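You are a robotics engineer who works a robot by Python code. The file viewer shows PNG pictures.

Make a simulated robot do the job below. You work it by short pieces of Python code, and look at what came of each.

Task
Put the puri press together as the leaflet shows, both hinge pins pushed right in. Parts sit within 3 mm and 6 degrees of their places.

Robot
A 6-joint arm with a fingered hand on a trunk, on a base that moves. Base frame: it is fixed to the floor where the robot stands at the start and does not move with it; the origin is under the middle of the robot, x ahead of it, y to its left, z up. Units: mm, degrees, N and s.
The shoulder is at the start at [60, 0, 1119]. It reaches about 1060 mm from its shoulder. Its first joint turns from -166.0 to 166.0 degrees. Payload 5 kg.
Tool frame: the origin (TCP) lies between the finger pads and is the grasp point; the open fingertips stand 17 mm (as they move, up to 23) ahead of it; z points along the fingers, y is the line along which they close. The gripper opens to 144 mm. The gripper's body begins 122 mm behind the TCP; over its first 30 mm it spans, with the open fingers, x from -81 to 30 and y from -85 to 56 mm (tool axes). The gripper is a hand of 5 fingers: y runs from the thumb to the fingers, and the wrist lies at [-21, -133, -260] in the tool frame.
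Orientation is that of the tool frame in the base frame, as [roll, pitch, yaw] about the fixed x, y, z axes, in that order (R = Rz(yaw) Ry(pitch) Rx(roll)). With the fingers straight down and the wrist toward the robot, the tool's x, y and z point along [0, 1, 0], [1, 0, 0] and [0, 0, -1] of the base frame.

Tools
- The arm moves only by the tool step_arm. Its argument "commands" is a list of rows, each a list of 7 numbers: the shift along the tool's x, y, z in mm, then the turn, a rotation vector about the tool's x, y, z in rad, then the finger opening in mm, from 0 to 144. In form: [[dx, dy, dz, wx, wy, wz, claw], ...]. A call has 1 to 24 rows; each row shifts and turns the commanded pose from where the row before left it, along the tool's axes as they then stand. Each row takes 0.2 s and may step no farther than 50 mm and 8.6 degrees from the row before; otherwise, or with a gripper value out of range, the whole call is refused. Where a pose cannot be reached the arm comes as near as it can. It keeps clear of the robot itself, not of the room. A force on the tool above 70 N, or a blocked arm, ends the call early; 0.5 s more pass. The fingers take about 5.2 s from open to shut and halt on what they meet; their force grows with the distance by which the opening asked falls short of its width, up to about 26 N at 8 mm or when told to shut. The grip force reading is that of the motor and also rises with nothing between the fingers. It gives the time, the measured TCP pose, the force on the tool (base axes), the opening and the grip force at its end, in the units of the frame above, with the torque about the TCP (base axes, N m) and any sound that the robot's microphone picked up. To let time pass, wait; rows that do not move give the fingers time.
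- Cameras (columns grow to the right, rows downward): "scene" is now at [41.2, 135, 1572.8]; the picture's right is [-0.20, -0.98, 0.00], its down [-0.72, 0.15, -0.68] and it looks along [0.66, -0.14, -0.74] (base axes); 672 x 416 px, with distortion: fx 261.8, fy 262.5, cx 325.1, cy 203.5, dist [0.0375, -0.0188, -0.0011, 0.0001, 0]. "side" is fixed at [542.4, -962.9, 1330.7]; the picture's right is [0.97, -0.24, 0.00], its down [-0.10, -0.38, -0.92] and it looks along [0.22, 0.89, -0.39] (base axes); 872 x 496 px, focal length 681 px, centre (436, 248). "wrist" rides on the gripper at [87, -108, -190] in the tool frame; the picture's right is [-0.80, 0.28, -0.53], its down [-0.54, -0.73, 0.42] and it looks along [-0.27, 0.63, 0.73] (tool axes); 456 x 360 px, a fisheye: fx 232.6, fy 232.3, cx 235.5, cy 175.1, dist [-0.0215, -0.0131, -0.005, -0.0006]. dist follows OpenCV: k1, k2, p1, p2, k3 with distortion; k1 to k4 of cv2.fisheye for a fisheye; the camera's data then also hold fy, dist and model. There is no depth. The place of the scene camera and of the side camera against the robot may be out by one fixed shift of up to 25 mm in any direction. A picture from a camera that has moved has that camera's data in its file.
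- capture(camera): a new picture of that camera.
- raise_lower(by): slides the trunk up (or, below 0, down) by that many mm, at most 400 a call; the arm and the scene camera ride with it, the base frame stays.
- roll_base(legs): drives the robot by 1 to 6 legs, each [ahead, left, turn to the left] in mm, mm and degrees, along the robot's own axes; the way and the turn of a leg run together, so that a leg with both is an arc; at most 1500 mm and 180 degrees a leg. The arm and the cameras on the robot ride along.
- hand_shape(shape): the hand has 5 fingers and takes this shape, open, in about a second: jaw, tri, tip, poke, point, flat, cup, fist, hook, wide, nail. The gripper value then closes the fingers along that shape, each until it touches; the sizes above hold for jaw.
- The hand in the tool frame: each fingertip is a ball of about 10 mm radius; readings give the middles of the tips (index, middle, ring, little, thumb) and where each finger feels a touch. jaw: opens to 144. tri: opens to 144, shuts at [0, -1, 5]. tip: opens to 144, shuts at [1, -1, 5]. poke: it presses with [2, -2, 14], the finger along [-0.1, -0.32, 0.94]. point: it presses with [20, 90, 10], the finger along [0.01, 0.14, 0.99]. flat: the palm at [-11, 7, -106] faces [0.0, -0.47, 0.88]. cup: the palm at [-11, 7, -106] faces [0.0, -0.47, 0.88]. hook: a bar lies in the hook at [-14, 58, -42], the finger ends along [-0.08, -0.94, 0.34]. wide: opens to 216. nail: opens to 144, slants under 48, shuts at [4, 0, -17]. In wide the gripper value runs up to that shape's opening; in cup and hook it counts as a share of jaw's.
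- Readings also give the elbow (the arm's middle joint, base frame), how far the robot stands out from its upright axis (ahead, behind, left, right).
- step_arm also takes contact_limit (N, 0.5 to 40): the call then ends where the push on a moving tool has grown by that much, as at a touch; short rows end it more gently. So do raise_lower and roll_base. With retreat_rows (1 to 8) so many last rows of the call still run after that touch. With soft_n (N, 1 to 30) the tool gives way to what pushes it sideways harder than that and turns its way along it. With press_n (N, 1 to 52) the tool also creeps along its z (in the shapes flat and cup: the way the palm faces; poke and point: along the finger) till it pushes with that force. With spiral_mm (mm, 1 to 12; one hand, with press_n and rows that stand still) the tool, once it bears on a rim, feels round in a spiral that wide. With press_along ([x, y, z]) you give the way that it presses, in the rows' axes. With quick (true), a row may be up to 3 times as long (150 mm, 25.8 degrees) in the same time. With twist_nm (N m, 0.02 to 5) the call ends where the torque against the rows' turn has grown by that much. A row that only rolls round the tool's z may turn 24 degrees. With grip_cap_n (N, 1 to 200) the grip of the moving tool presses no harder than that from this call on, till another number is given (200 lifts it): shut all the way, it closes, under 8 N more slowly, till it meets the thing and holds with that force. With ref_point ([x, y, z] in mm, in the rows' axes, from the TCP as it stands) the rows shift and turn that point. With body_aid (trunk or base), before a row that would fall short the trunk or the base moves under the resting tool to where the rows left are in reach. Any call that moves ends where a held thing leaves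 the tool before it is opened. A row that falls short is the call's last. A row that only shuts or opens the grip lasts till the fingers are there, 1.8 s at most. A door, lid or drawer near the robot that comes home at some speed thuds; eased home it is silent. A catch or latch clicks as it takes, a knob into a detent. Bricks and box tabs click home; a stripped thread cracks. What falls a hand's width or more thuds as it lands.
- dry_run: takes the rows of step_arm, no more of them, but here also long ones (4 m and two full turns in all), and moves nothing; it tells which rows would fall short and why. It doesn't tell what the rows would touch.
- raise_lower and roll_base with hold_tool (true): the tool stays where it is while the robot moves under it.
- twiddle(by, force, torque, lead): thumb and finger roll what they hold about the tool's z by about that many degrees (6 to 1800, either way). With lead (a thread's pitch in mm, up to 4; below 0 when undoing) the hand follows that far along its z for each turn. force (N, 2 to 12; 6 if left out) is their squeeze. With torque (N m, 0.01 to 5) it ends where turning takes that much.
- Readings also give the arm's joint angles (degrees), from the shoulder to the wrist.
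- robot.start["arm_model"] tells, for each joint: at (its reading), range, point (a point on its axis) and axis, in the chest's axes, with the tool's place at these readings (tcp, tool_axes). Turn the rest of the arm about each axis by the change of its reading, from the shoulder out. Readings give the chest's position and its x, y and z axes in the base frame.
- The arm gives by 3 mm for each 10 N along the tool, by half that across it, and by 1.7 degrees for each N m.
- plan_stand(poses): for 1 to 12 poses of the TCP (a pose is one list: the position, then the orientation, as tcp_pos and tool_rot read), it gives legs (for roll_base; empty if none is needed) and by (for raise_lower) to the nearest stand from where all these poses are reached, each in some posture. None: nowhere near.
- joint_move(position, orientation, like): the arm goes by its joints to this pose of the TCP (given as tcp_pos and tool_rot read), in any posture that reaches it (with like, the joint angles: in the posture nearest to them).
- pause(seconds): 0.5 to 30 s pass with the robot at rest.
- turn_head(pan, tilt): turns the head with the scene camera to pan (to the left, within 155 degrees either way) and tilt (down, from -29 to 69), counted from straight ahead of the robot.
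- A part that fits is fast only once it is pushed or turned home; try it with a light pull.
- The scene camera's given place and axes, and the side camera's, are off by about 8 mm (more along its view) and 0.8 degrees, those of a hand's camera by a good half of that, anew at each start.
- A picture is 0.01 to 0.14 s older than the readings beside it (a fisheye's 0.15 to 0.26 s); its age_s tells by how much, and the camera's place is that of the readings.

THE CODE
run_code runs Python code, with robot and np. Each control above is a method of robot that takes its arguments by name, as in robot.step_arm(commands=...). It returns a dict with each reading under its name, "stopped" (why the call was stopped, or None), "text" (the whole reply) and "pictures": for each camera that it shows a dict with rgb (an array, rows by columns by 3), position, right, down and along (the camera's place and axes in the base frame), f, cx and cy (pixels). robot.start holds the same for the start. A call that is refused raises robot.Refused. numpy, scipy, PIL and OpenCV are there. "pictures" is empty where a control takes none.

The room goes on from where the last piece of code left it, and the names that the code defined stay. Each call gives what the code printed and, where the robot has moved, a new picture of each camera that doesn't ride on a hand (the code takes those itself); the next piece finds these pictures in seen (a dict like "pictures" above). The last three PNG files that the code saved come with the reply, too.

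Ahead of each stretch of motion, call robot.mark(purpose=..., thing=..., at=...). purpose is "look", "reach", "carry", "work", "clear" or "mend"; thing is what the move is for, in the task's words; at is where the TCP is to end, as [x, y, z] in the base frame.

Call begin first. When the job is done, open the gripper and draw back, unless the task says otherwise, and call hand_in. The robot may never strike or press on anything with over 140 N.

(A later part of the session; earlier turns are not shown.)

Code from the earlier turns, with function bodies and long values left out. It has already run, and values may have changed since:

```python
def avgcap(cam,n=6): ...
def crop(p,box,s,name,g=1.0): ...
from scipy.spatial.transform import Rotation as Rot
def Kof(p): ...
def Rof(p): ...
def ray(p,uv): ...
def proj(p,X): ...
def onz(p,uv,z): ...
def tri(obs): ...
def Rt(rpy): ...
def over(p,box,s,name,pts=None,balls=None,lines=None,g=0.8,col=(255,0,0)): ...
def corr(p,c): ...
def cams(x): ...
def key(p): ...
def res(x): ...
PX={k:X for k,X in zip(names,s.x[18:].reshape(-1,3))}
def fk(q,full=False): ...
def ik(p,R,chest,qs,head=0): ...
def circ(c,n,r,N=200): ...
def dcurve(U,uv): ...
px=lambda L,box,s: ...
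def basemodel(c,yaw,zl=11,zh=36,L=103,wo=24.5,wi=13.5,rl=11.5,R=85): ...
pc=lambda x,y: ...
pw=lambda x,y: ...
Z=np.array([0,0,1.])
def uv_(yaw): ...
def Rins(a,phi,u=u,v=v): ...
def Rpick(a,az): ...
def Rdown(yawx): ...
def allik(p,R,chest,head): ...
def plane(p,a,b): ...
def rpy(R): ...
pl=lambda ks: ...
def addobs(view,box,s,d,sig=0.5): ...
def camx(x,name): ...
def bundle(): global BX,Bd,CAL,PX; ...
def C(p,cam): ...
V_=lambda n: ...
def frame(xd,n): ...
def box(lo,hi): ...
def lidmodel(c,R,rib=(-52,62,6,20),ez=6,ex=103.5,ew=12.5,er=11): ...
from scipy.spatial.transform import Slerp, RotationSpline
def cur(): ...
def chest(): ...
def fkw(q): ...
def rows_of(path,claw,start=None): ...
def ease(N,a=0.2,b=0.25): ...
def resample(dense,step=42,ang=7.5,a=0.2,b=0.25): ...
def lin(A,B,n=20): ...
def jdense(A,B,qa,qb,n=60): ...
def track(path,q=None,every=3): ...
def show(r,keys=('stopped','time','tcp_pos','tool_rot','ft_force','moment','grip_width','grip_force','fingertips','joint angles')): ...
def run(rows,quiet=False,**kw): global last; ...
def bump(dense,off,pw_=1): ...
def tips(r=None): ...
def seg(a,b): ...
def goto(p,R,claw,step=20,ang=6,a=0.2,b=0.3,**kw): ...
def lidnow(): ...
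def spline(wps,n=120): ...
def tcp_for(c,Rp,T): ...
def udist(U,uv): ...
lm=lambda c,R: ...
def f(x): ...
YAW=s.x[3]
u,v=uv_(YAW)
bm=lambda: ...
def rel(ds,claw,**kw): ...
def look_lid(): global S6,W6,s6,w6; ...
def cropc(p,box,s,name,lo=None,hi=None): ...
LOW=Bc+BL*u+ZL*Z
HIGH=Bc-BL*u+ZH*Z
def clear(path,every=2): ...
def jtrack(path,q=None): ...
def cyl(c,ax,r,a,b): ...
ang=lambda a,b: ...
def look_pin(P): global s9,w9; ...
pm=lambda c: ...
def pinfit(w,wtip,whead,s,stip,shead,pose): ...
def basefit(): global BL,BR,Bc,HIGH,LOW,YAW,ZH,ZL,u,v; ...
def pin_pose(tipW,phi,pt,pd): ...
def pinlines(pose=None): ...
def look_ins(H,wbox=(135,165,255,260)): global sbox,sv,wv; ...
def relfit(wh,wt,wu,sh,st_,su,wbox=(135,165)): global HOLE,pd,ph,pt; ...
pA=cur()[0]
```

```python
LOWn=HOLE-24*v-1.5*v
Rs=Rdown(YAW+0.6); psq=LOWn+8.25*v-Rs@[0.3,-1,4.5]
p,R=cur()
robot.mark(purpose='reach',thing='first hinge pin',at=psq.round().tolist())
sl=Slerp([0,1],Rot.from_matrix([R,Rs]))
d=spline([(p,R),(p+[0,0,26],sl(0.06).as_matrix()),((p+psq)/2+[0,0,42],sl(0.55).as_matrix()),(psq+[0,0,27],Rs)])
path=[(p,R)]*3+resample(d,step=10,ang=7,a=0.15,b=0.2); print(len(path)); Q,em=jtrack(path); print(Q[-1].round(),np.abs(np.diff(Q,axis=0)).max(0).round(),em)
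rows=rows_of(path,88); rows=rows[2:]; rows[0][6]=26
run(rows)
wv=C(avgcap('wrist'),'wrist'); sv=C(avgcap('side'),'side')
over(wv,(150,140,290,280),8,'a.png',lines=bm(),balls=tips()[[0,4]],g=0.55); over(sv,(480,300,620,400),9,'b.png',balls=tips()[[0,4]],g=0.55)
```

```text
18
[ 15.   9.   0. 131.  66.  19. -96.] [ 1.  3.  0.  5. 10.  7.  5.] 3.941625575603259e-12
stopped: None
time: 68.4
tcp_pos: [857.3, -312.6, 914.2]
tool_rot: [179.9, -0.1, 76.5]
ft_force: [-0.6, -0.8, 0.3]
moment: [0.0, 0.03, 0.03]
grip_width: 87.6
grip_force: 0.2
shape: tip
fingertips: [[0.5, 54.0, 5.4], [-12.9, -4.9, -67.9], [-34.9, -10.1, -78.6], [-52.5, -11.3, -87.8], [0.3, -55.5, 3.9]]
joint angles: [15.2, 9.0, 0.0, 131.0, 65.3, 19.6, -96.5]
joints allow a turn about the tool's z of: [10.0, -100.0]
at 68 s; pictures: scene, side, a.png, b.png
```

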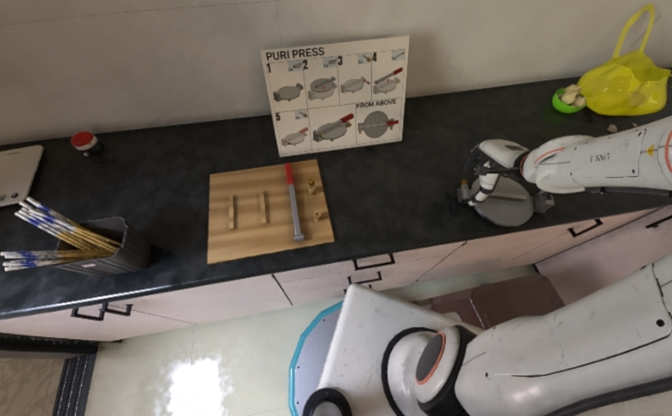

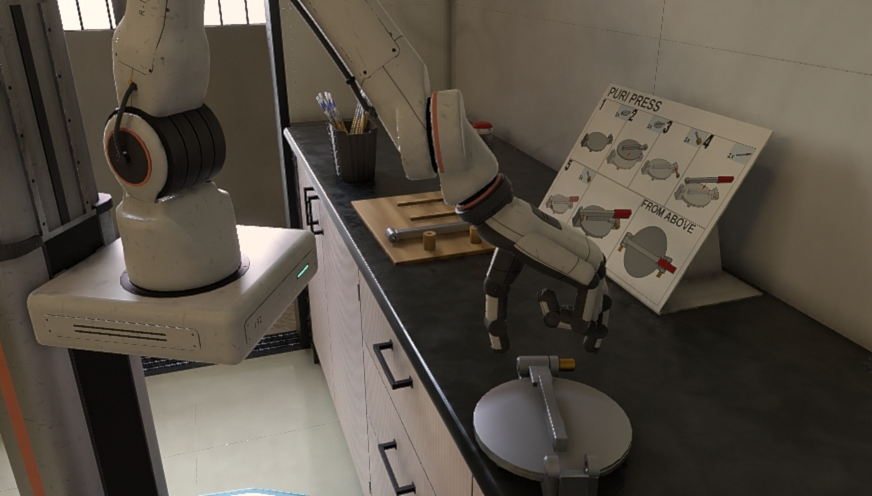

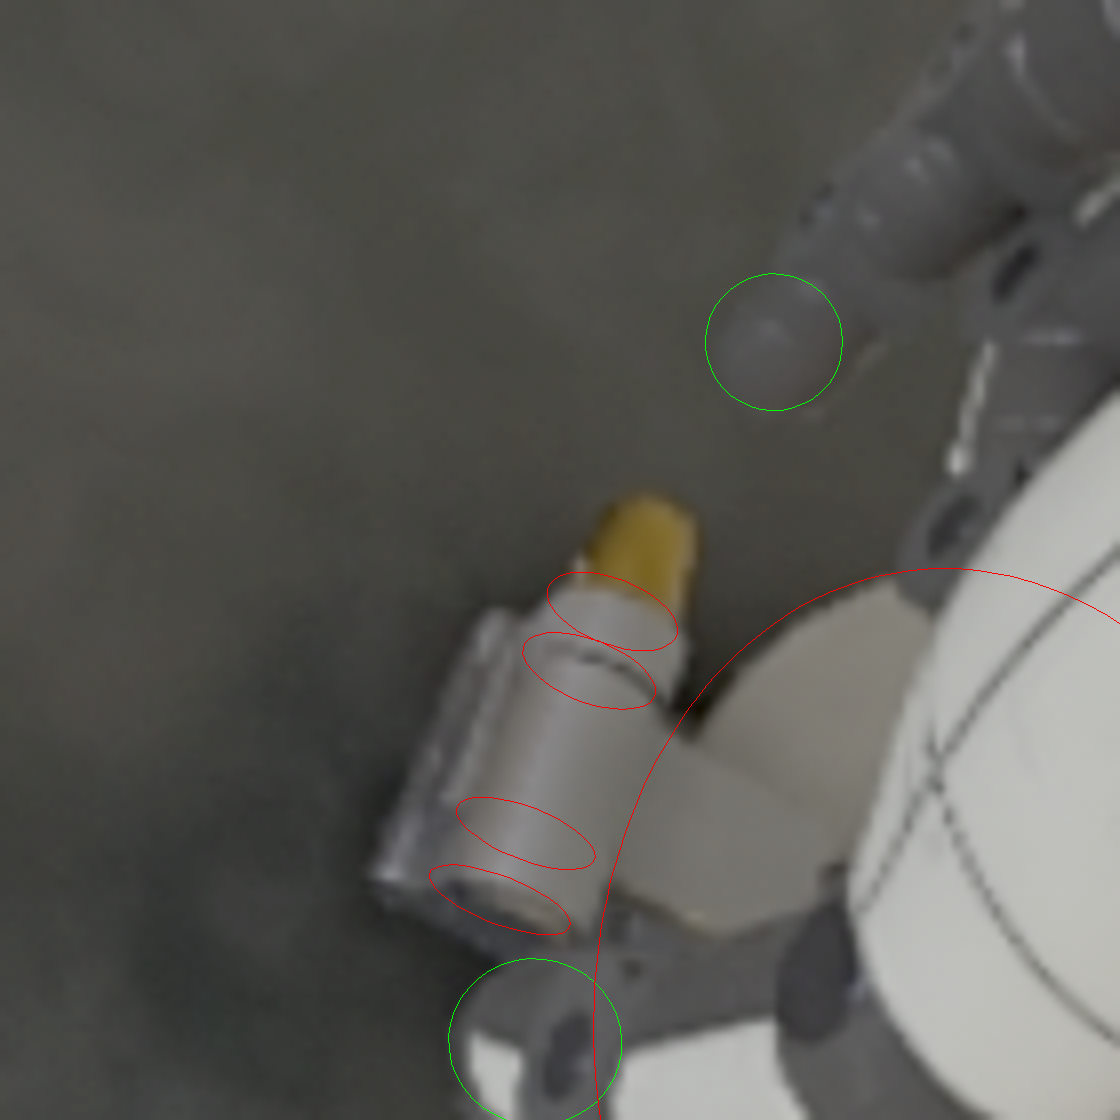

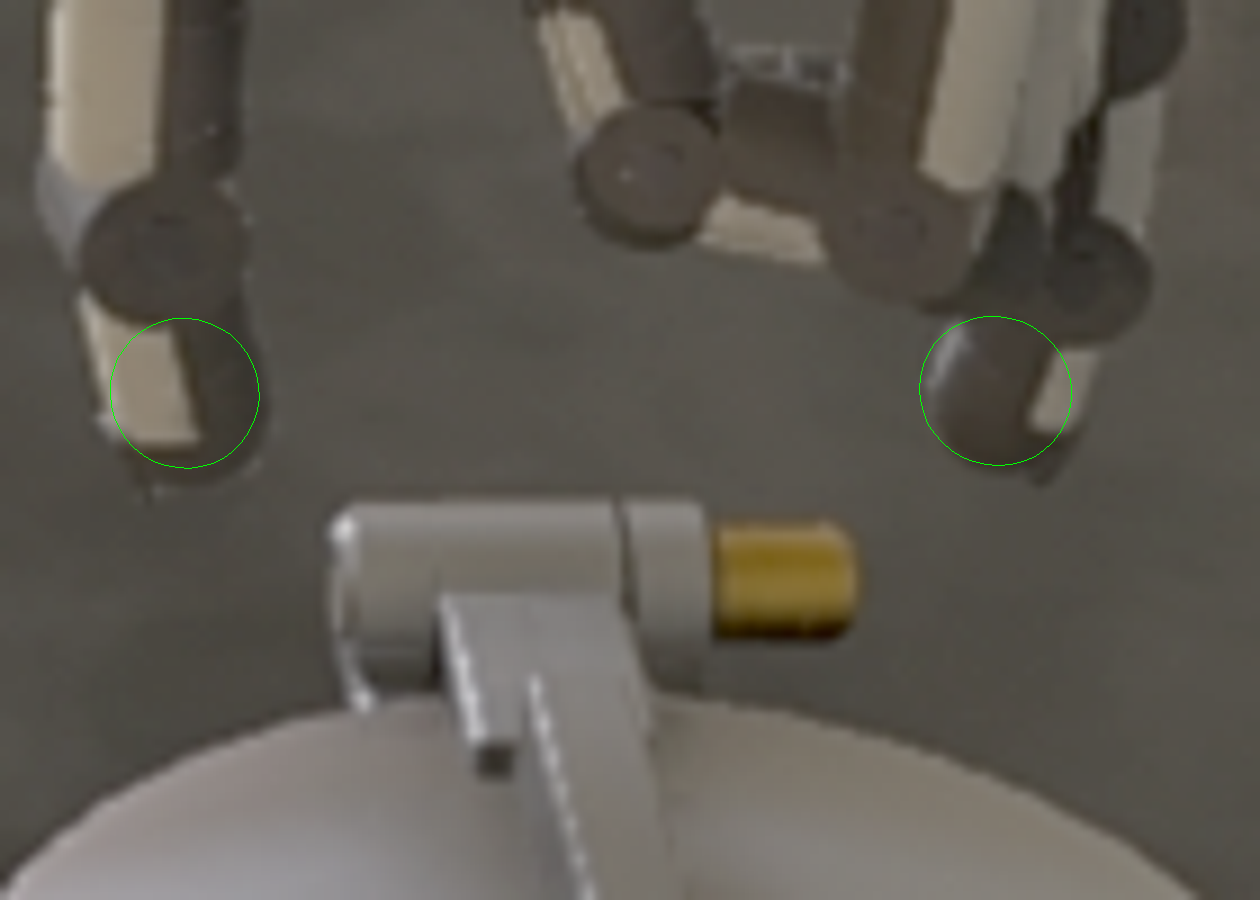

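```python
dd=-27.8*Z+1.6*v-1.3*u
rel([dd*w for w in(0.15,0.3,0.3,0.18,0.07)],80,quiet=True)
robot.mark(purpose='work',thing='first hinge pin',at=cur()[0].round().tolist())
rel([0*Z]*4,54,grip_cap_n=24)
wv=C(avgcap('wrist'),'wrist'); sv=C(avgcap('side'),'side')
over(wv,(150,140,290,280),8,'a.png',lines=bm(),balls=tips()[[0,4]],g=0.55); over(sv,(480,300,620,400),9,'b.png',balls=tips()[[0,4]],g=0.55)
```

```text
stopped: None
time: 71.8
tcp_pos: [857.7, -314.4, 883.8]
tool_rot: [180.0, -0.1, 76.6]
ft_force: [-2.8, 1.1, -0.4]
mean force: [-2.02, 0.22, -0.05]
moment: [0.01, 0.03, 0.01]
grip_width: 60.0
grip_force: 19.9
shape: tip
fingertips: [[0.7, 40.7, 5.0], [-12.4, -3.0, -83.3], [-36.5, -7.2, -92.5], [-52.4, -6.9, -100.1], [-0.3, -43.4, 4.2]]
touch: [[-0.4, 32.4, 4.8], -, -, -, [-0.6, -34.5, 4.3]]
joint angles: [15.3, 13.0, 0.0, 131.3, 79.4, 18.7, -110.8]
joints allow a turn about the tool's z of: [10.0, -100.0]
at 72 s; pictures: scene, side, a.png, b.png
```

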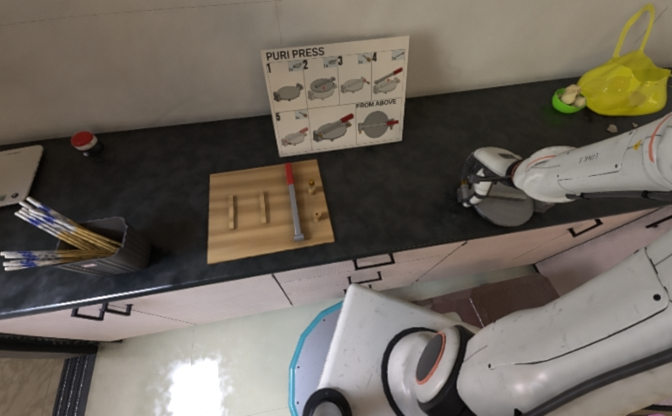

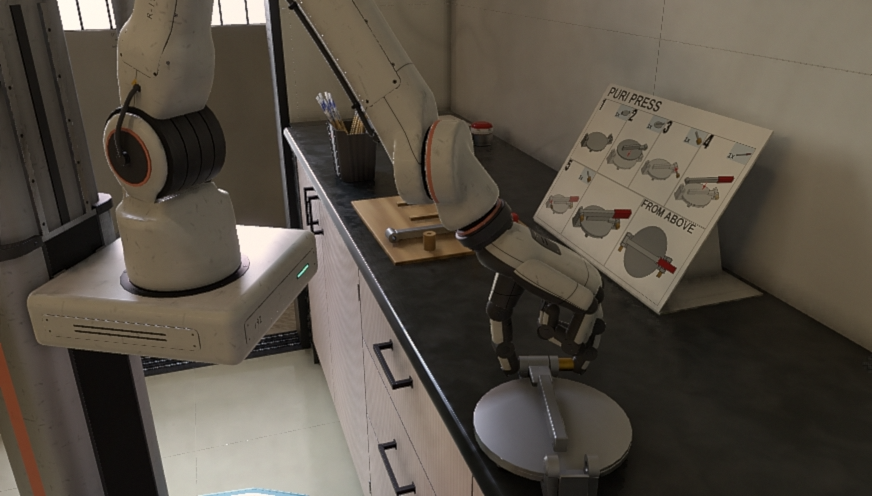

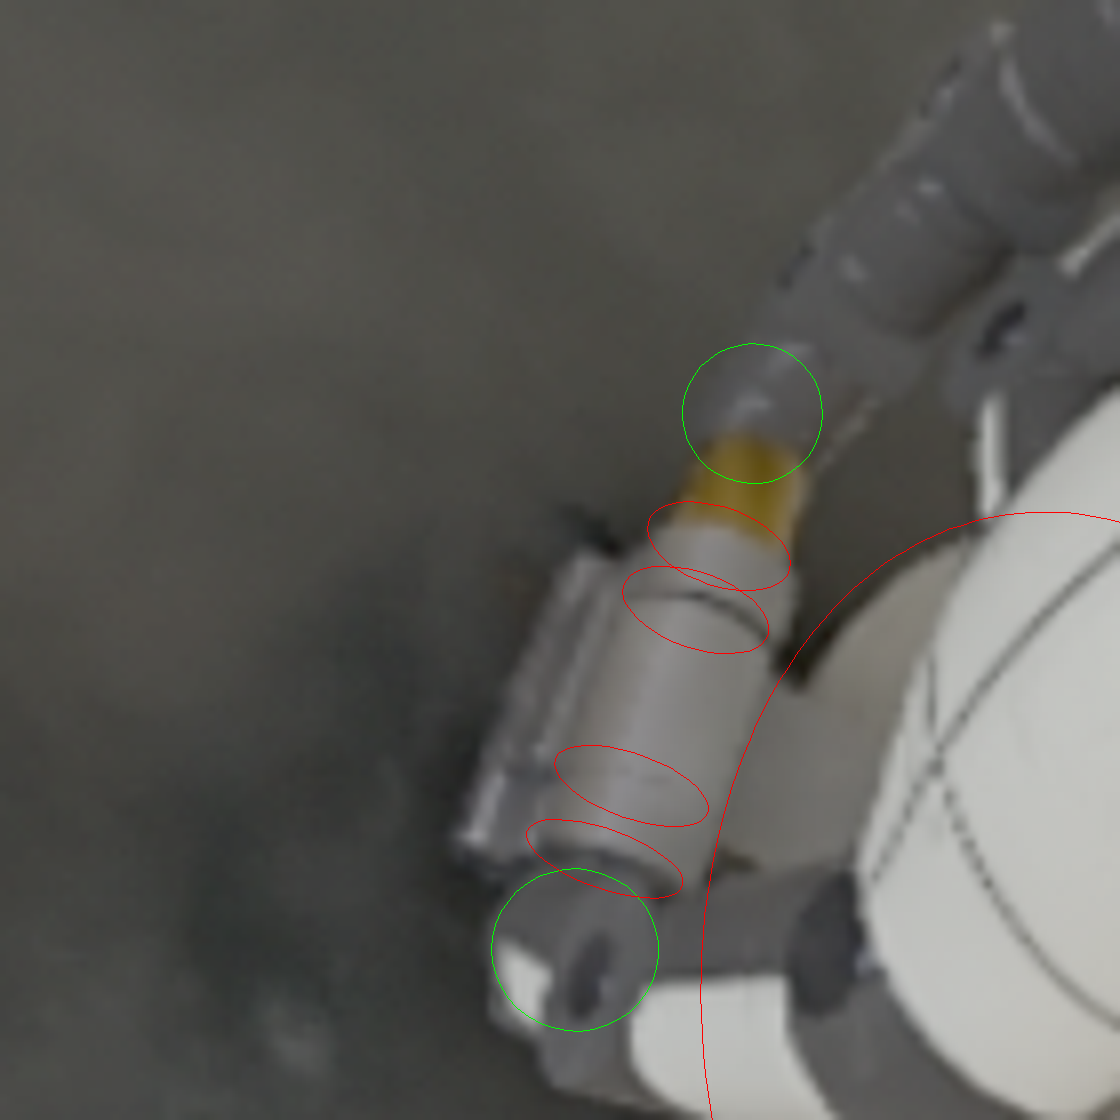

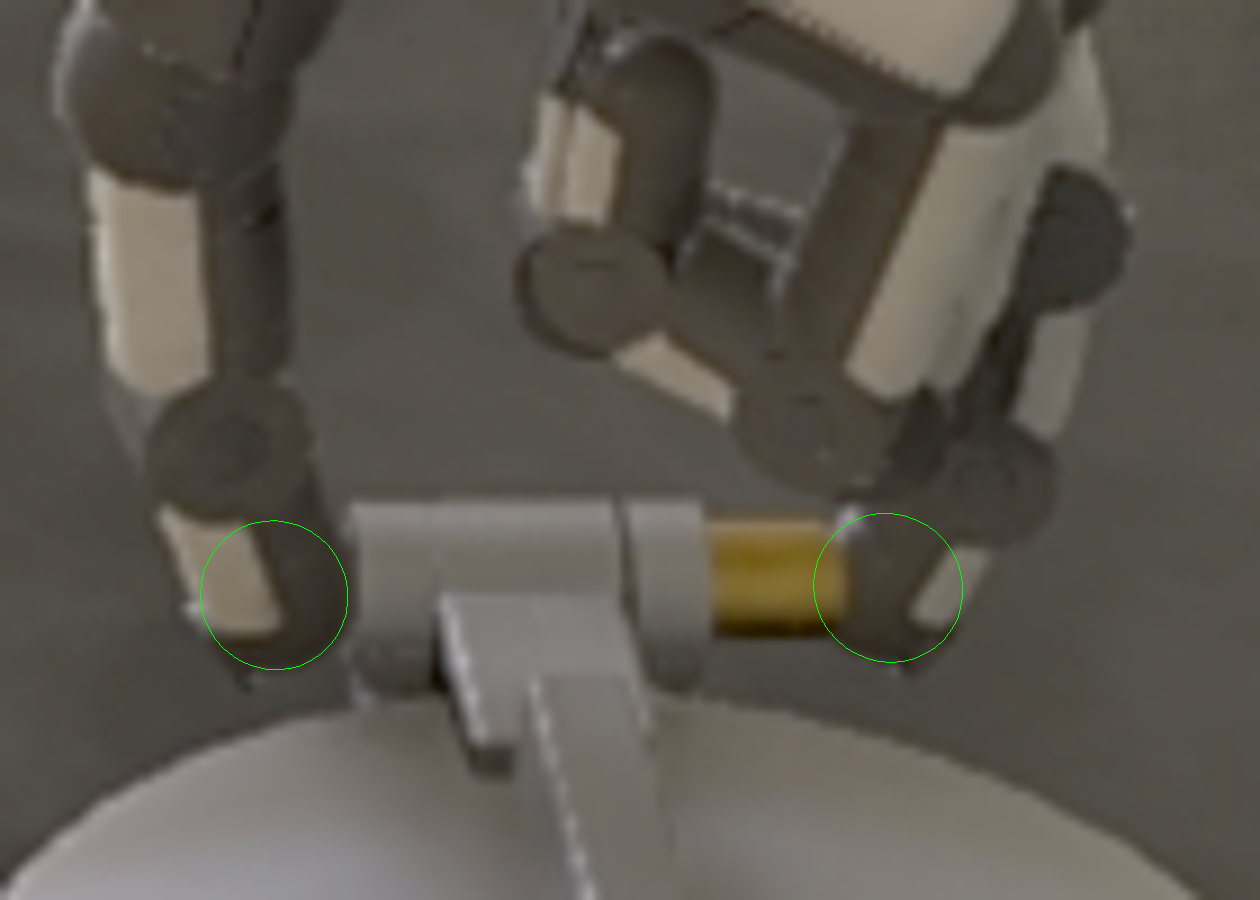

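```python
rel([0*Z]*2,40,grip_cap_n=200)
p,R=cur(); robot.mark(purpose='clear',thing='first hinge pin',at=(p+[0,20,85]).round().tolist())
rel([0*Z,3*Z,10*Z,20*Z+[0,2,0],25*Z+[0,6,0],18*Z+[0,7,0],9*Z+[0,5,0]],[78,84,88,90,90,90,90])
S13=avgcap('side',8); C13=avgcap('scene',8); s13=C(S13,'side'); c13=C(C13,'scene')
cropc(S13,(505,345,590,395),14,'a.png'); crop(S13,(375,200,525,260),9,'b.png',0.7); crop(C13,(265,150,345,255),10,'c.png',0.8)
```

```text
stopped: None
time: 72.4
tcp_pos: [857.8, -314.6, 884.1]
tool_rot: [179.9, -0.2, 76.5]
ft_force: [-2.8, 0.7, 0.7]
mean force: [-3.11, 0.67, 0.06]
moment: [0.01, -0.04, -0.06]
grip_width: 58.5
grip_force: 26.4
shape: tip
fingertips: [[0.7, 40.1, 6.2], [-12.4, -3.0, -83.3], [-36.5, -7.2, -92.5], [-52.3, -6.8, -100.0], [2.7, -43.1, 4.1]]
touch: [[-0.1, 32.8, 6.2], -, -, -, [1.4, -34.8, 4.3]]
joint angles: [15.4, 13.0, 0.0, 131.3, 79.7, 18.7, -111.2]
joints allow a turn about the tool's z of: [10.0, -100.0]
stopped: None
time: 75.2
tcp_pos: [857.7, -293.4, 970.1]
tool_rot: [179.9, -0.1, 76.5]
ft_force: [0.1, -0.8, 0.1]
moment: [-0.02, 0.0, 0.02]
grip_width: 91.0
grip_force: 0.1
shape: tip
fingertips: [[0.0, 54.9, 6.1], [-12.0, -4.7, -66.4], [-35.9, -9.8, -78.2], [-51.2, -12.4, -87.5], [0.0, -55.9, 5.6]]
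joint angles: [12.8, 0.6, 0.0, 130.9, 41.5, 23.2, -71.6]
joints allow a turn about the tool's z of: [0.0, -100.0]
at 75 s; pictures: scene, side, a.png, b.png, c.png
```

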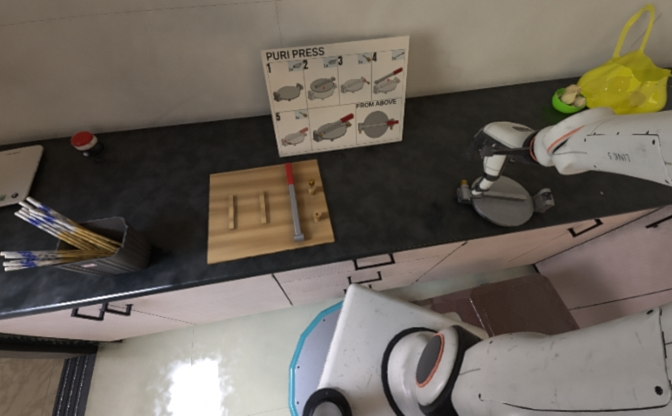

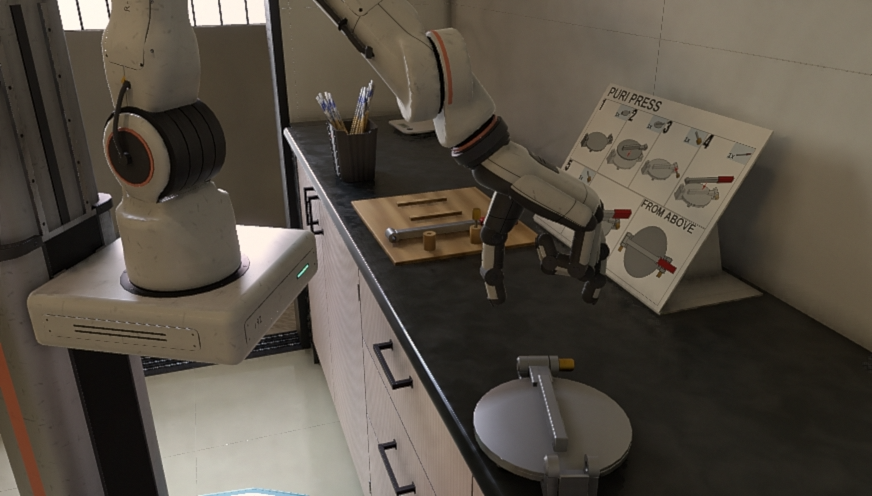

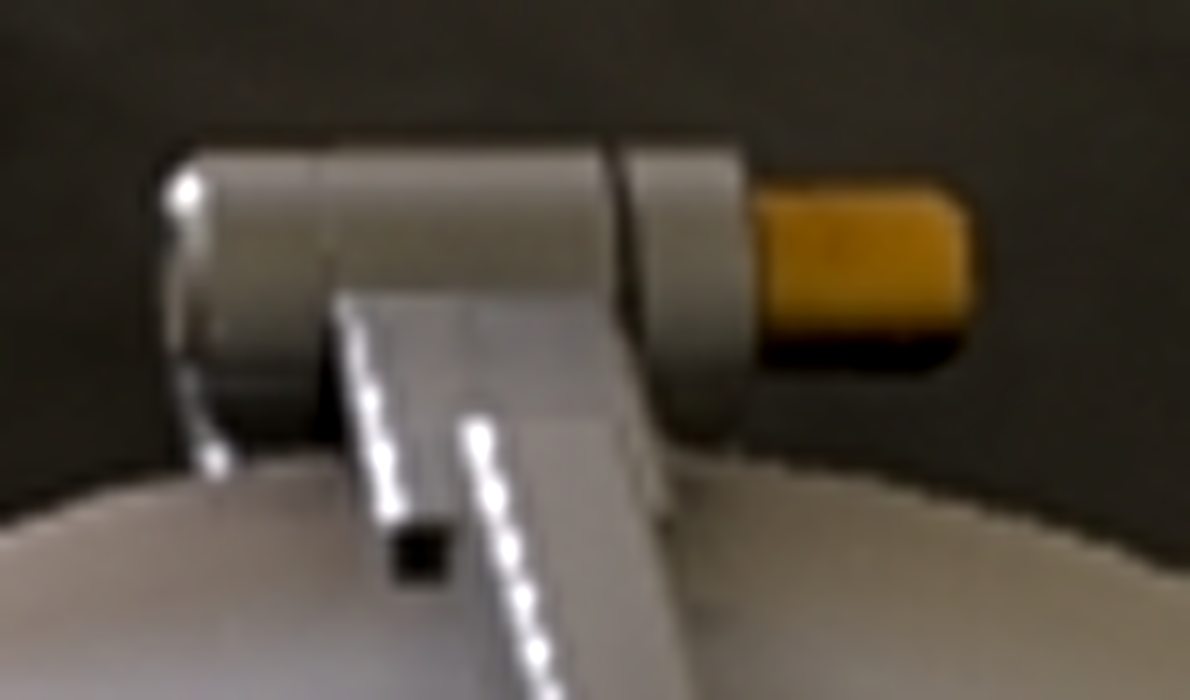

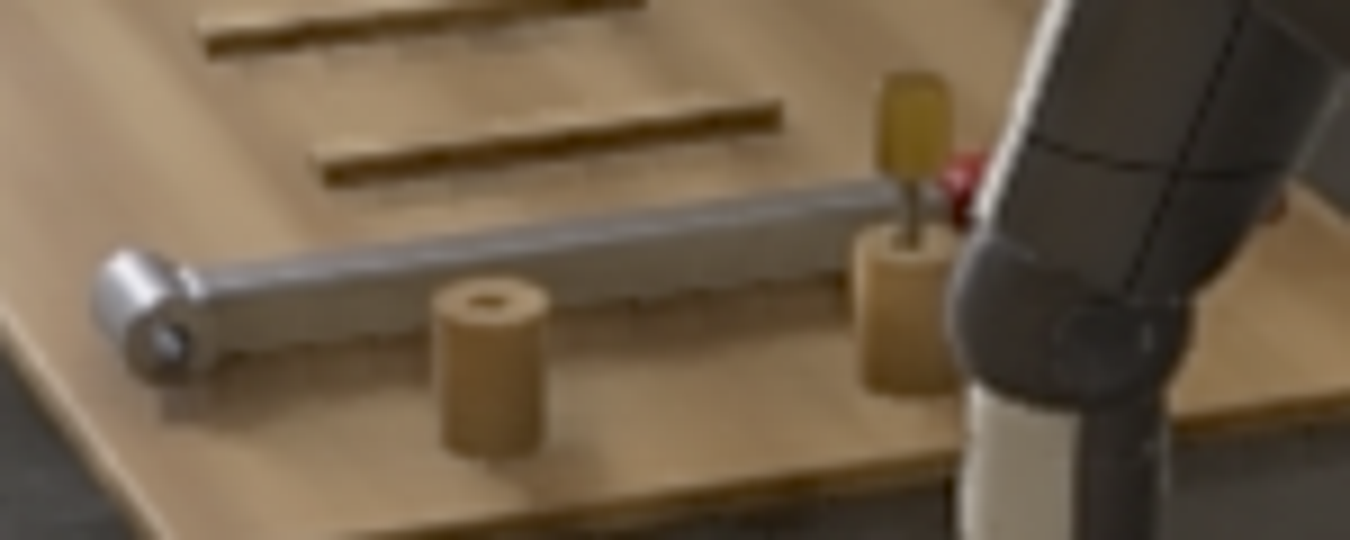

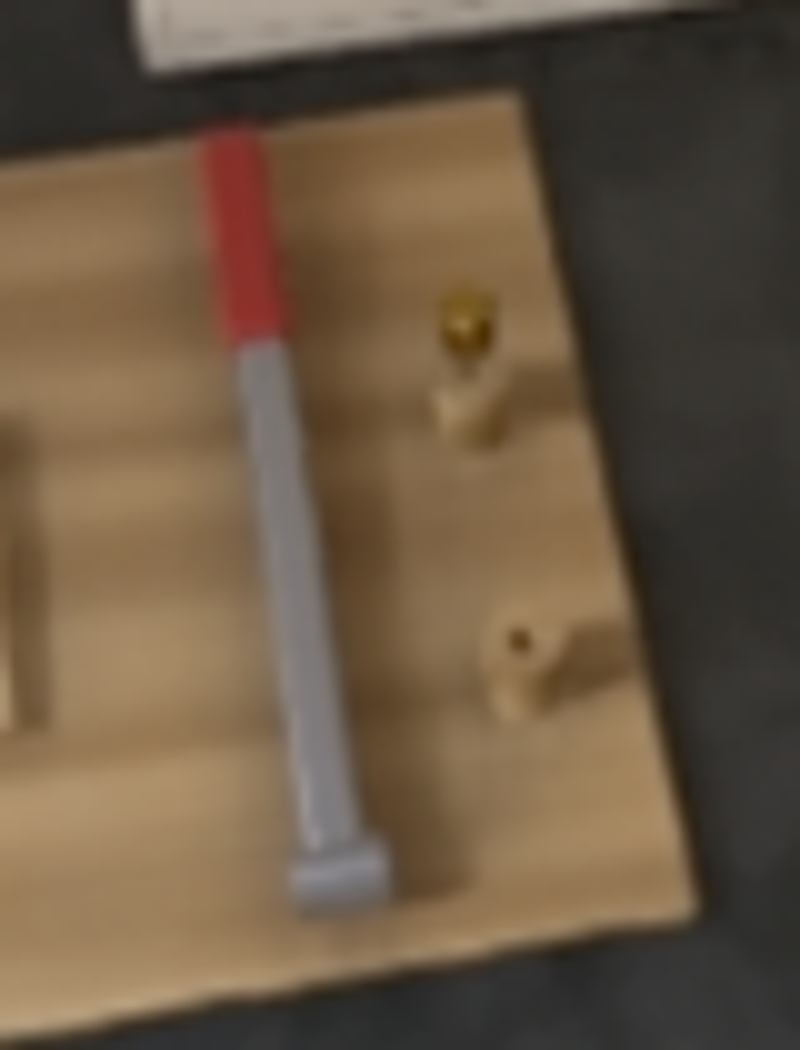

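```python
E,e=tri([(c13,px((342,880),(265,150),10)),(s13,px((148,318),(375,200),9))]); print(E,e)
P2,e=tri([(c13,px((467,320),(265,150),10)),(s13,px((914,127),(375,200),9))]); print(P2,e)
E=onz(c13,px((342,880),(265,150),10),868); Hn=onz(c13,px((228,125),(265,150),10),877.5); print(E,Hn, onz(c13,px((147,73),(265,150),10),853.1),PX['l_bl'])
ly=np.degrees(np.arctan2(*(Hn-E)[[1,0]])); print(ly)
lu=uv_(ly)[0]; Rl=Rdown(ly); pl_=E+98*lu; pl_[2]=876
prel=(pl_+[0,12,62],Rl)
p,R=cur()
for fr,mid in((0.5,[858,-40,985]),(0.65,[850,-40,985]),(0.35,[850,-40,985])):
  for ry in (0,10):
    Rm=Rot.from_euler('y',ry,degrees=True).as_matrix()@Slerp([0,1],Rot.from_matrix([R,Rl]))(fr).as_matrix()
    path=resample(spline([(p,R),(mid,Rm),prel]),step=30,ang=5); Q,em=jtrack(path); print(fr,ry,len(path),Q[-1].round(),np.abs(np.diff(Q,axis=0)).max(0).round(),Q[:,5].min().round(),em)
```

```text
[758.57 177.62 869.94] [array([0. , 0.1]), array([ 0.1, -0.1])]
[907.49 131.19 913.7 ] [array([0. , 0.1]), array([ 0.1, -0.1])]
[759.64 177.75 868.  ] [1013.46  200.68  877.5 ] [1057.32  229.17  853.1 ] [1058.09  228.85  853.09]
5.160334260719872
0.5 0 21 [-69.  28.   0.  99. -57.  95. 112.] [ 7.  4.  0.  5. 28.  8. 35.] 15.0 8.931062705085183e-12
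0.5 10 21 [-69.  28.   0.  99. -57.  95. 112.] [ 7.  4.  0.  4. 22.  8. 28.] 18.0 1.4887386331333353e-11
0.65 0 22 [-69.  28.   0.  99. -57.  95. 112.] [ 7.  4.  0.  4. 29.  8. 36.] 15.0 7.92448759726079e-12
0.65 10 22 [-69.  28.   0.  99. -57.  95. 112.] [ 7.  4.  0.  3. 24.  8. 30.] 17.0 1.7738769878594652e-11
0.35 0 22 [-69.  28.   0.  99. -57.  95. 112.] [ 7.  4.  0.  5. 22.  7. 29.] 15.0 4.0387153330757e-12
0.35 10 22 [-69.  28.   0.  99. -57.  95. 112.] [ 7.  4.  0.  4. 20.  7. 26.] 19.0 4.995933641730292e-12
at 75 s; pictures: none, as the robot has not moved
```

```python
robot.mark(purpose='reach',thing='lever of the puri press',at=pl_.round().tolist())
last=robot.hand_shape(shape='tri')
p,R=cur()
Rm=Rot.from_euler('y',10,degrees=True).as_matrix()@Slerp([0,1],Rot.from_matrix([R,Rl]))(0.5).as_matrix()
path=resample(spline([(p,R),([852,-10,990],Rm),prel]),step=29,ang=5); print(len(path))
run(rows_of(path,28))
def levmodel(E,R):
    Ls=[circ([0,w,0],[0,1,0],10,30) for w in(-12.6,12.6)]+box([8,-8,-8],[175,8,8])+box([175,-10,-10],[253,10,10])
    return [E+L@R.T for L in Ls]
VR=frame(lu,Z)
wv=C(avgcap('wrist'),'wrist'); sv=C(avgcap('side'),'side')
over(wv,(70,120,350,330),4.5,'a.png',lines=levmodel(E,VR)+pm(P2),balls=tips()[[0,1,4]],g=0.7)
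crop(wv,(70,120,350,330),4.5,'b.png',0.7)
```

```text
22
stopped: None
time: 81.8
tcp_pos: [857.3, 197.1, 938.0]
tool_rot: [179.9, 0.3, 5.5]
ft_force: [0.5, -0.2, 0.0]
moment: [0.03, 0.03, 0.0]
grip_width: 28.0
grip_force: 0.1
shape: tri
fingertips: [[11.7, 23.7, 4.2], [-12.8, 24.0, 6.3], [-35.1, -9.7, -77.8], [-51.9, -11.8, -86.7], [-0.1, -24.9, 4.1]]
joint angles: [-68.9, 27.4, 0.0, 99.7, -57.3, 95.1, 111.5]
joints allow a turn about the tool's z of: [100.0, -100.0]
at 82 s; pictures: scene, side, a.png, b.png
```

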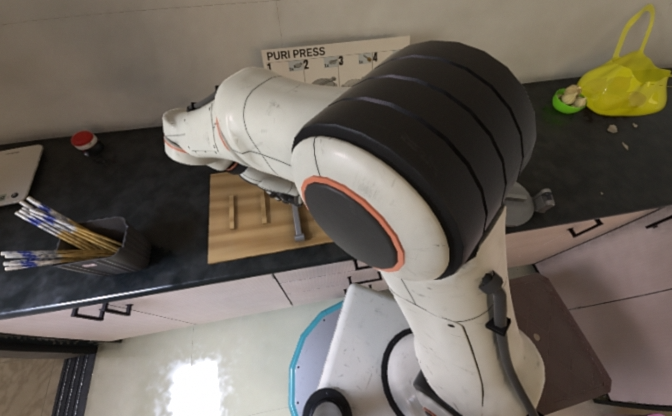

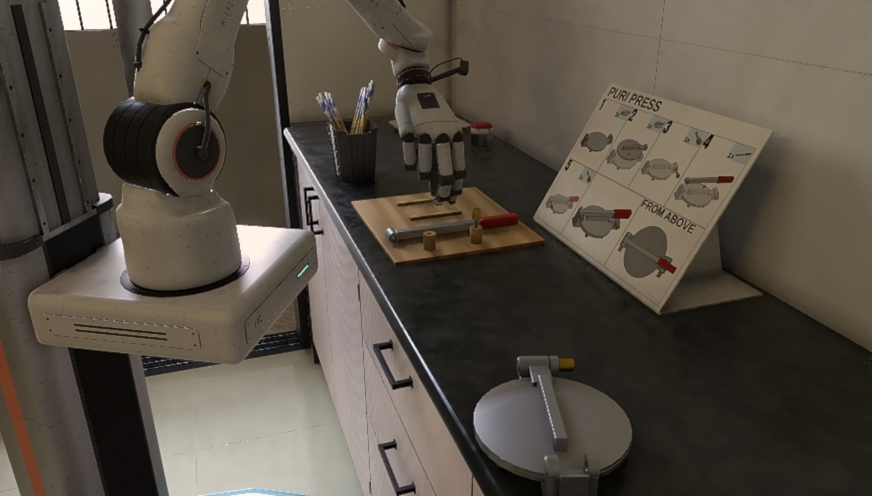

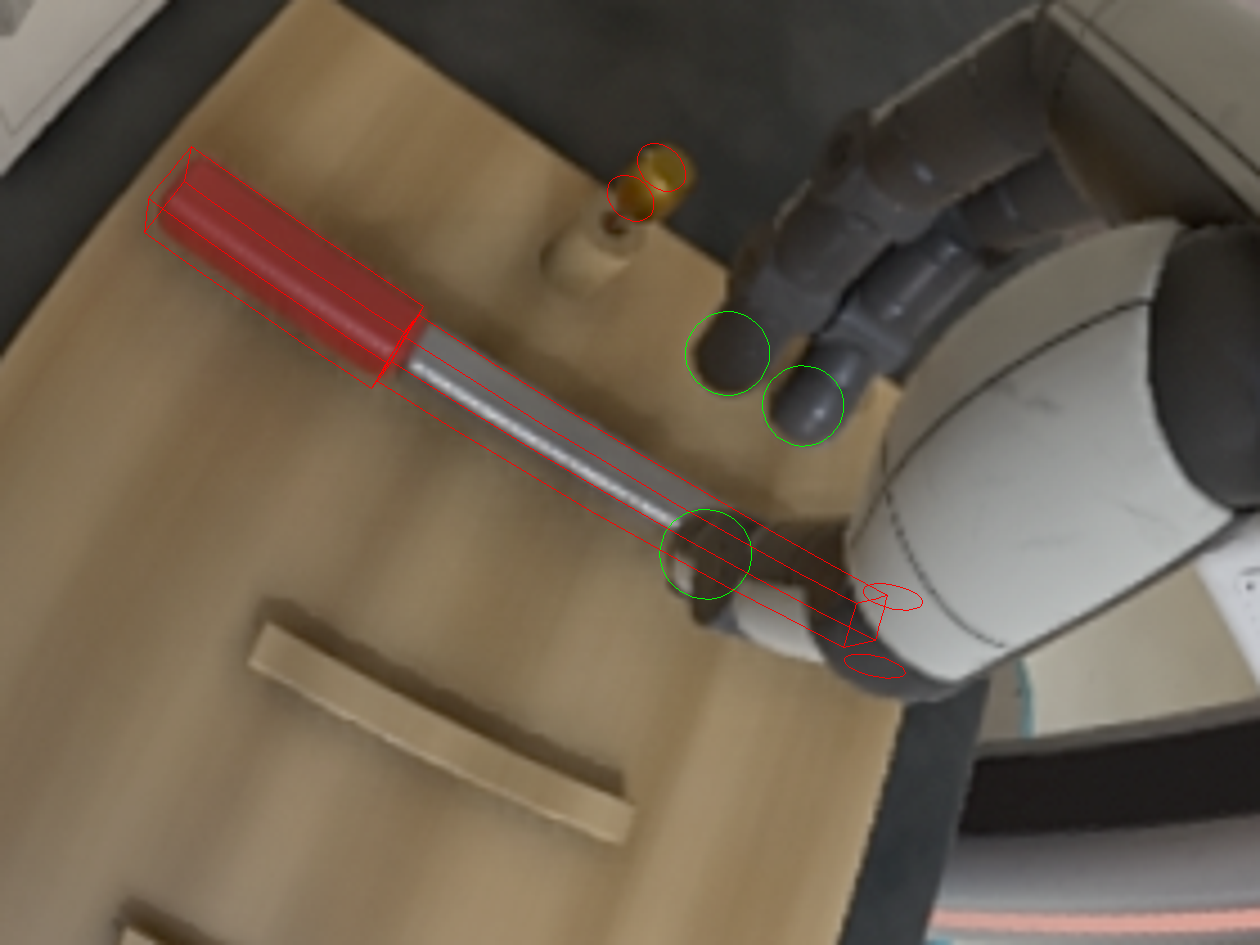

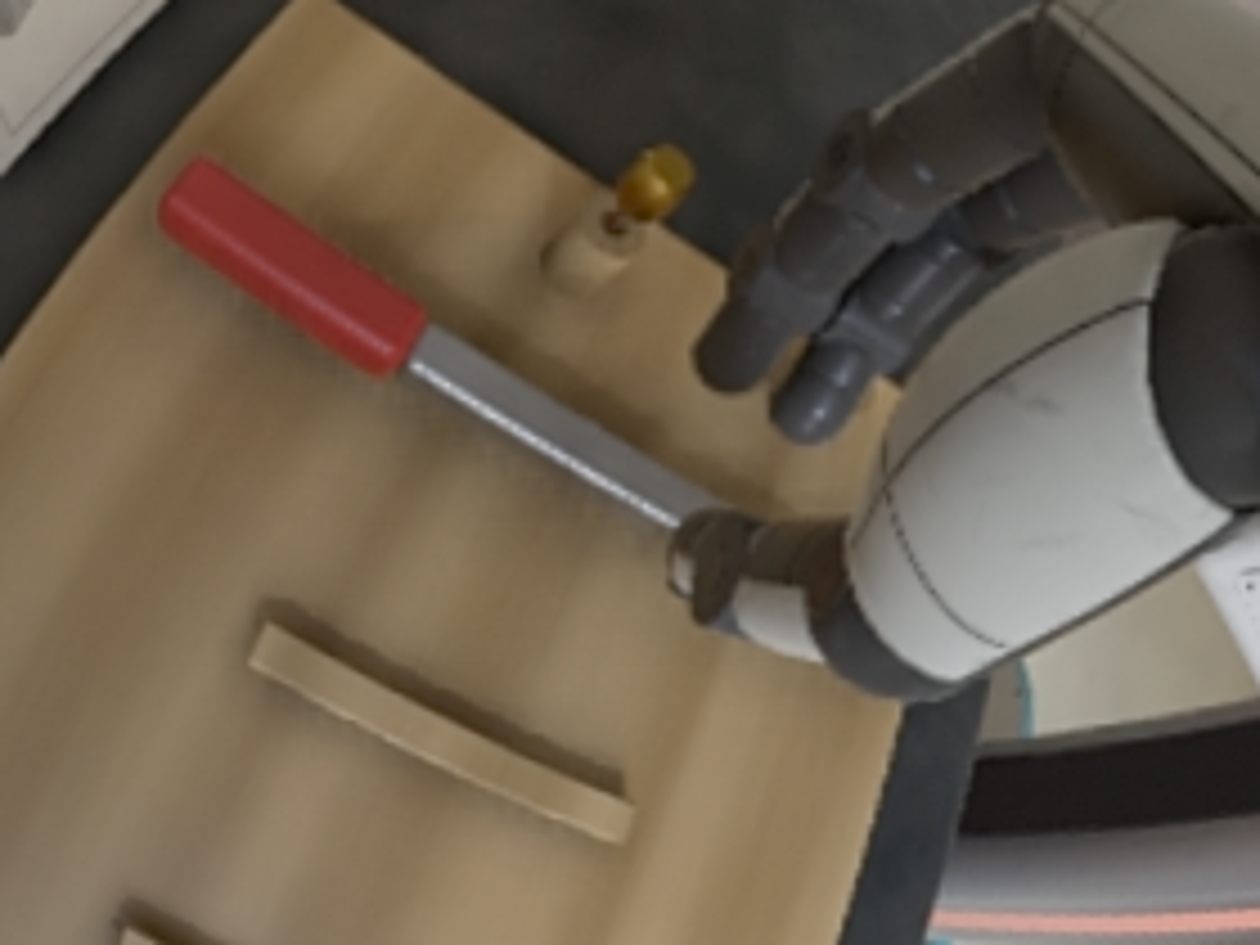

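```python
W14=wv
tgt=pl_+[0,-1.2,0]
d=spline([cur(),(tgt+[0,2,35],Rl),(tgt+[0,0,7],Rl)])
run(rows_of(resample(d,step=15),28),quiet=True)
rel([-1.8*Z]*6,28,contact_limit=2.5)
wv=C(avgcap('wrist',3),'wrist'); sv=C(avgcap('side',3),'side')
over(wv,(70,90,350,300),4.5,'a.png',lines=levmodel(E,VR)+pm(P2),balls=tips()[[0,1,4]],g=0.7)
crop(sv,(375,160,525,260),8,'b.png',0.7)
```

```text
stopped: stopped in row 6: the force on the tool changed by as much as was asked; the commanded pose now lies on the row's line, as far along as the tool got
time: 85.0
tcp_pos: [858.1, 186.5, 876.7]
tool_rot: [179.9, -0.2, 4.9]
ft_force: [-1.2, -0.7, 2.1]
moment: [0.05, 0.0, -0.02]
grip_width: 26.5
grip_force: 0.0
shape: tri
fingertips: [[11.7, 23.7, 4.2], [-12.8, 23.1, 5.9], [-35.1, -9.7, -77.8], [-51.9, -11.8, -86.7], [-0.2, -24.7, 5.0]]
touch: [-, -, -, -, [5.9, -30.1, 17.5]]
joint angles: [-68.0, 32.1, 0.0, 102.6, -55.1, 86.0, 119.1]
joints allow a turn about the tool's z of: [100.0, -100.0]
stopped in row 6: the force on the tool changed by as much as was asked; the commanded pose now lies on the row's line, as far along as the tool got
at 85 s; pictures: scene, side, a.png, b.png
```

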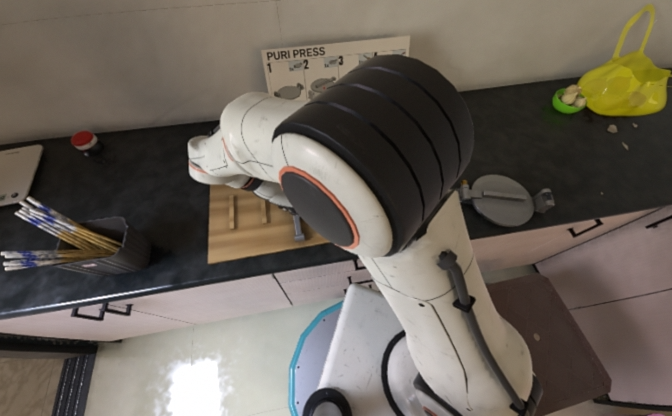

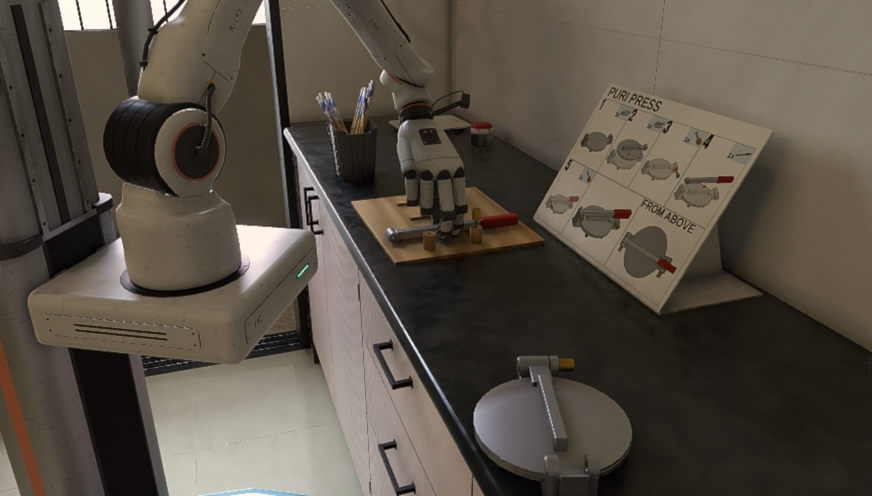

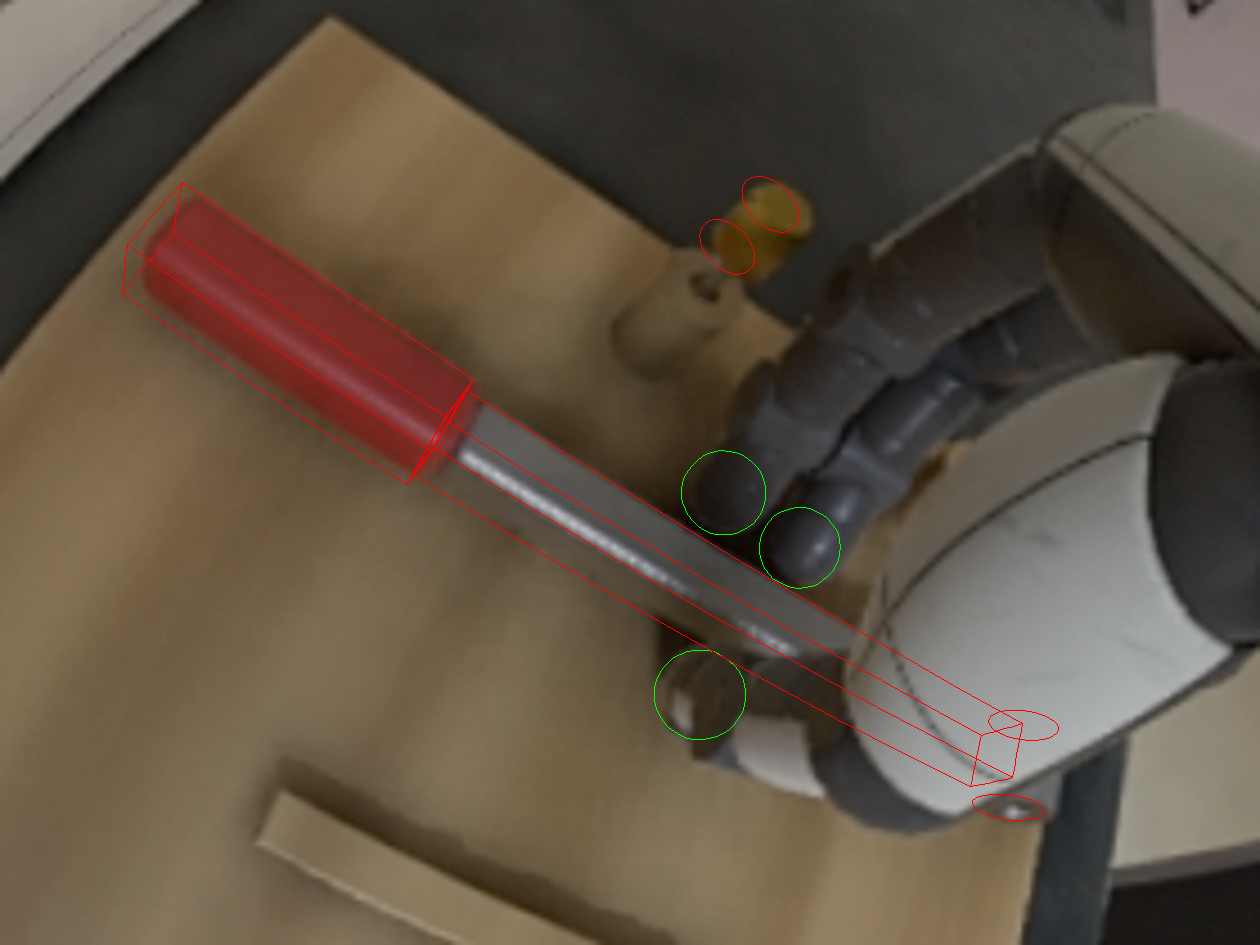

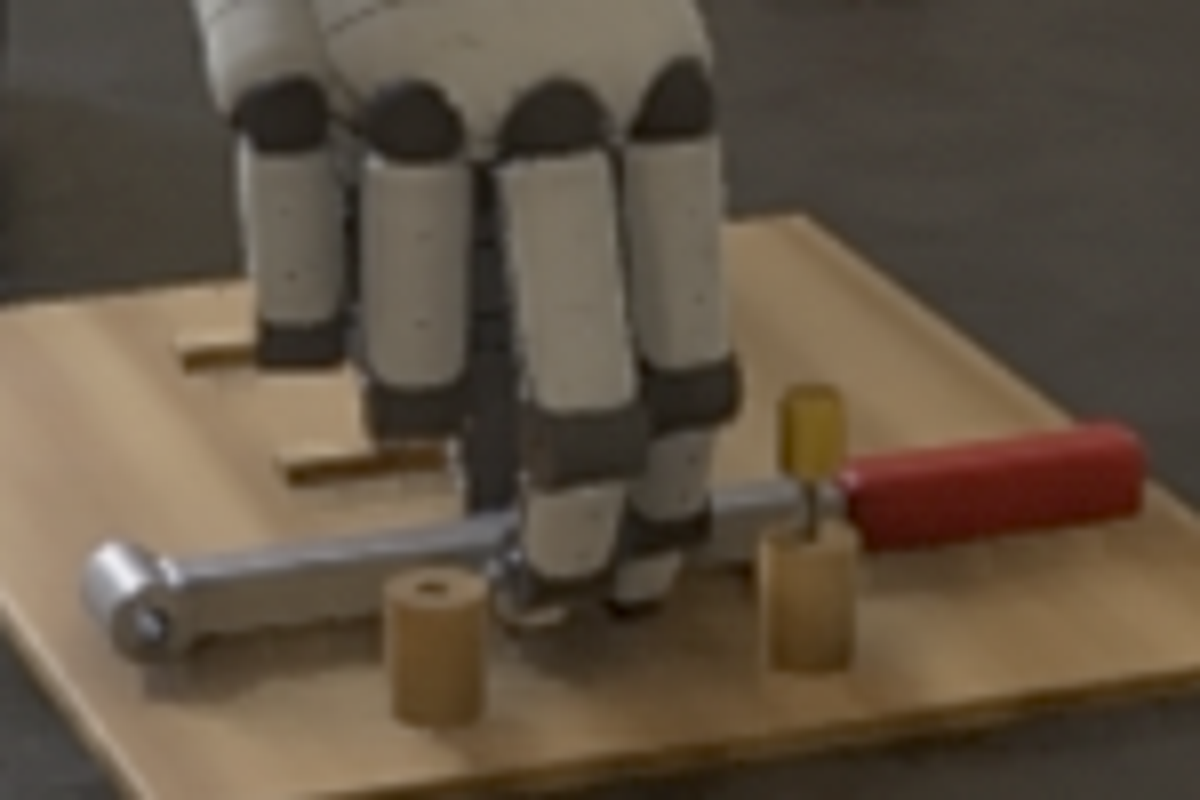

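```python
W15=wv
rel([0.6*Z+[0,-0.6,0],0*Z,0*Z,0*Z],0,grip_cap_n=22)
p,R=cur(); LevT=(R.T@(E+[0,0,1]-p),R.T@VR); print(LevT)
ok=last['grip_width']>6 and last['grip_force']>15
if ok:
    robot.mark(purpose='carry',thing='lever of the puri press',at=(HIGH+98*u+[0,0,8]).round().tolist())
    rel([2*Z,4*Z,7*Z,8*Z,5*Z],0)
def levnow(): p,R=cur(); return p+R@LevT[0],R@LevT[1]
wv=C(avgcap('wrist',3),'wrist'); sv=C(avgcap('side',3),'side')
over(wv,(70,90,350,300),4.5,'a.png',lines=levmodel(*levnow()),balls=tips()[[0,1,4]],g=0.7)
over(sv,(375,160,525,260),8,'b.png',lines=levmodel(*levnow()),g=0.7)
```

```text
stopped: None
time: 86.8
tcp_pos: [857.4, 183.1, 875.5]
tool_rot: [179.9, -0.1, 4.9]
ft_force: [-0.4, 0.8, 1.2]
mean force: [-0.4, 1.23, 0.94]
moment: [0.03, -0.02, 0.02]
grip_width: 11.1
grip_force: 21.9
shape: tri
fingertips: [[13.1, 14.5, 5.0], [-11.9, 14.7, 4.8], [-35.0, -9.3, -91.4], [-52.0, -9.2, -97.2], [-0.1, -16.8, 3.6]]
touch: [[12.8, 7.5, 5.0], [-13.6, 6.3, 4.6], -, -, [0.1, -9.5, 5.5]]
joint angles: [-67.8, 32.2, 0.0, 102.6, -55.1, 85.9, 119.1]
joints allow a turn about the tool's z of: [100.0, -100.0]
(array([-97.87,  -3.04,   6.32]), array([[ 1., -0.,  0.],
       [-0., -1.,  0.],
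       [ 0., -0., -1.]]))
stopped: None
time: 88.0
tcp_pos: [857.9, 185.1, 902.7]
tool_rot: [179.9, -0.1, 4.9]
ft_force: [-0.1, 1.1, -1.4]
moment: [-0.02, 0.08, 0.01]
grip_width: 11.1
grip_force: 22.0
shape: tri
fingertips: [[13.1, 14.5, 5.0], [-11.9, 14.7, 4.8], [-36.2, -6.8, -92.8], [-51.8, -8.2, -100.4], [-0.1, -16.8, 3.6]]
touch: [[13.0, 6.6, 4.7], [-13.0, 6.2, 4.9], -, -, [-0.4, -8.5, 3.1]]
joint angles: [-67.9, 29.5, 0.0, 102.3, -56.0, 89.3, 116.1]
joints allow a turn about the tool's z of: [100.0, -330.0]
at 88 s; pictures: scene, side, a.png, b.png
```

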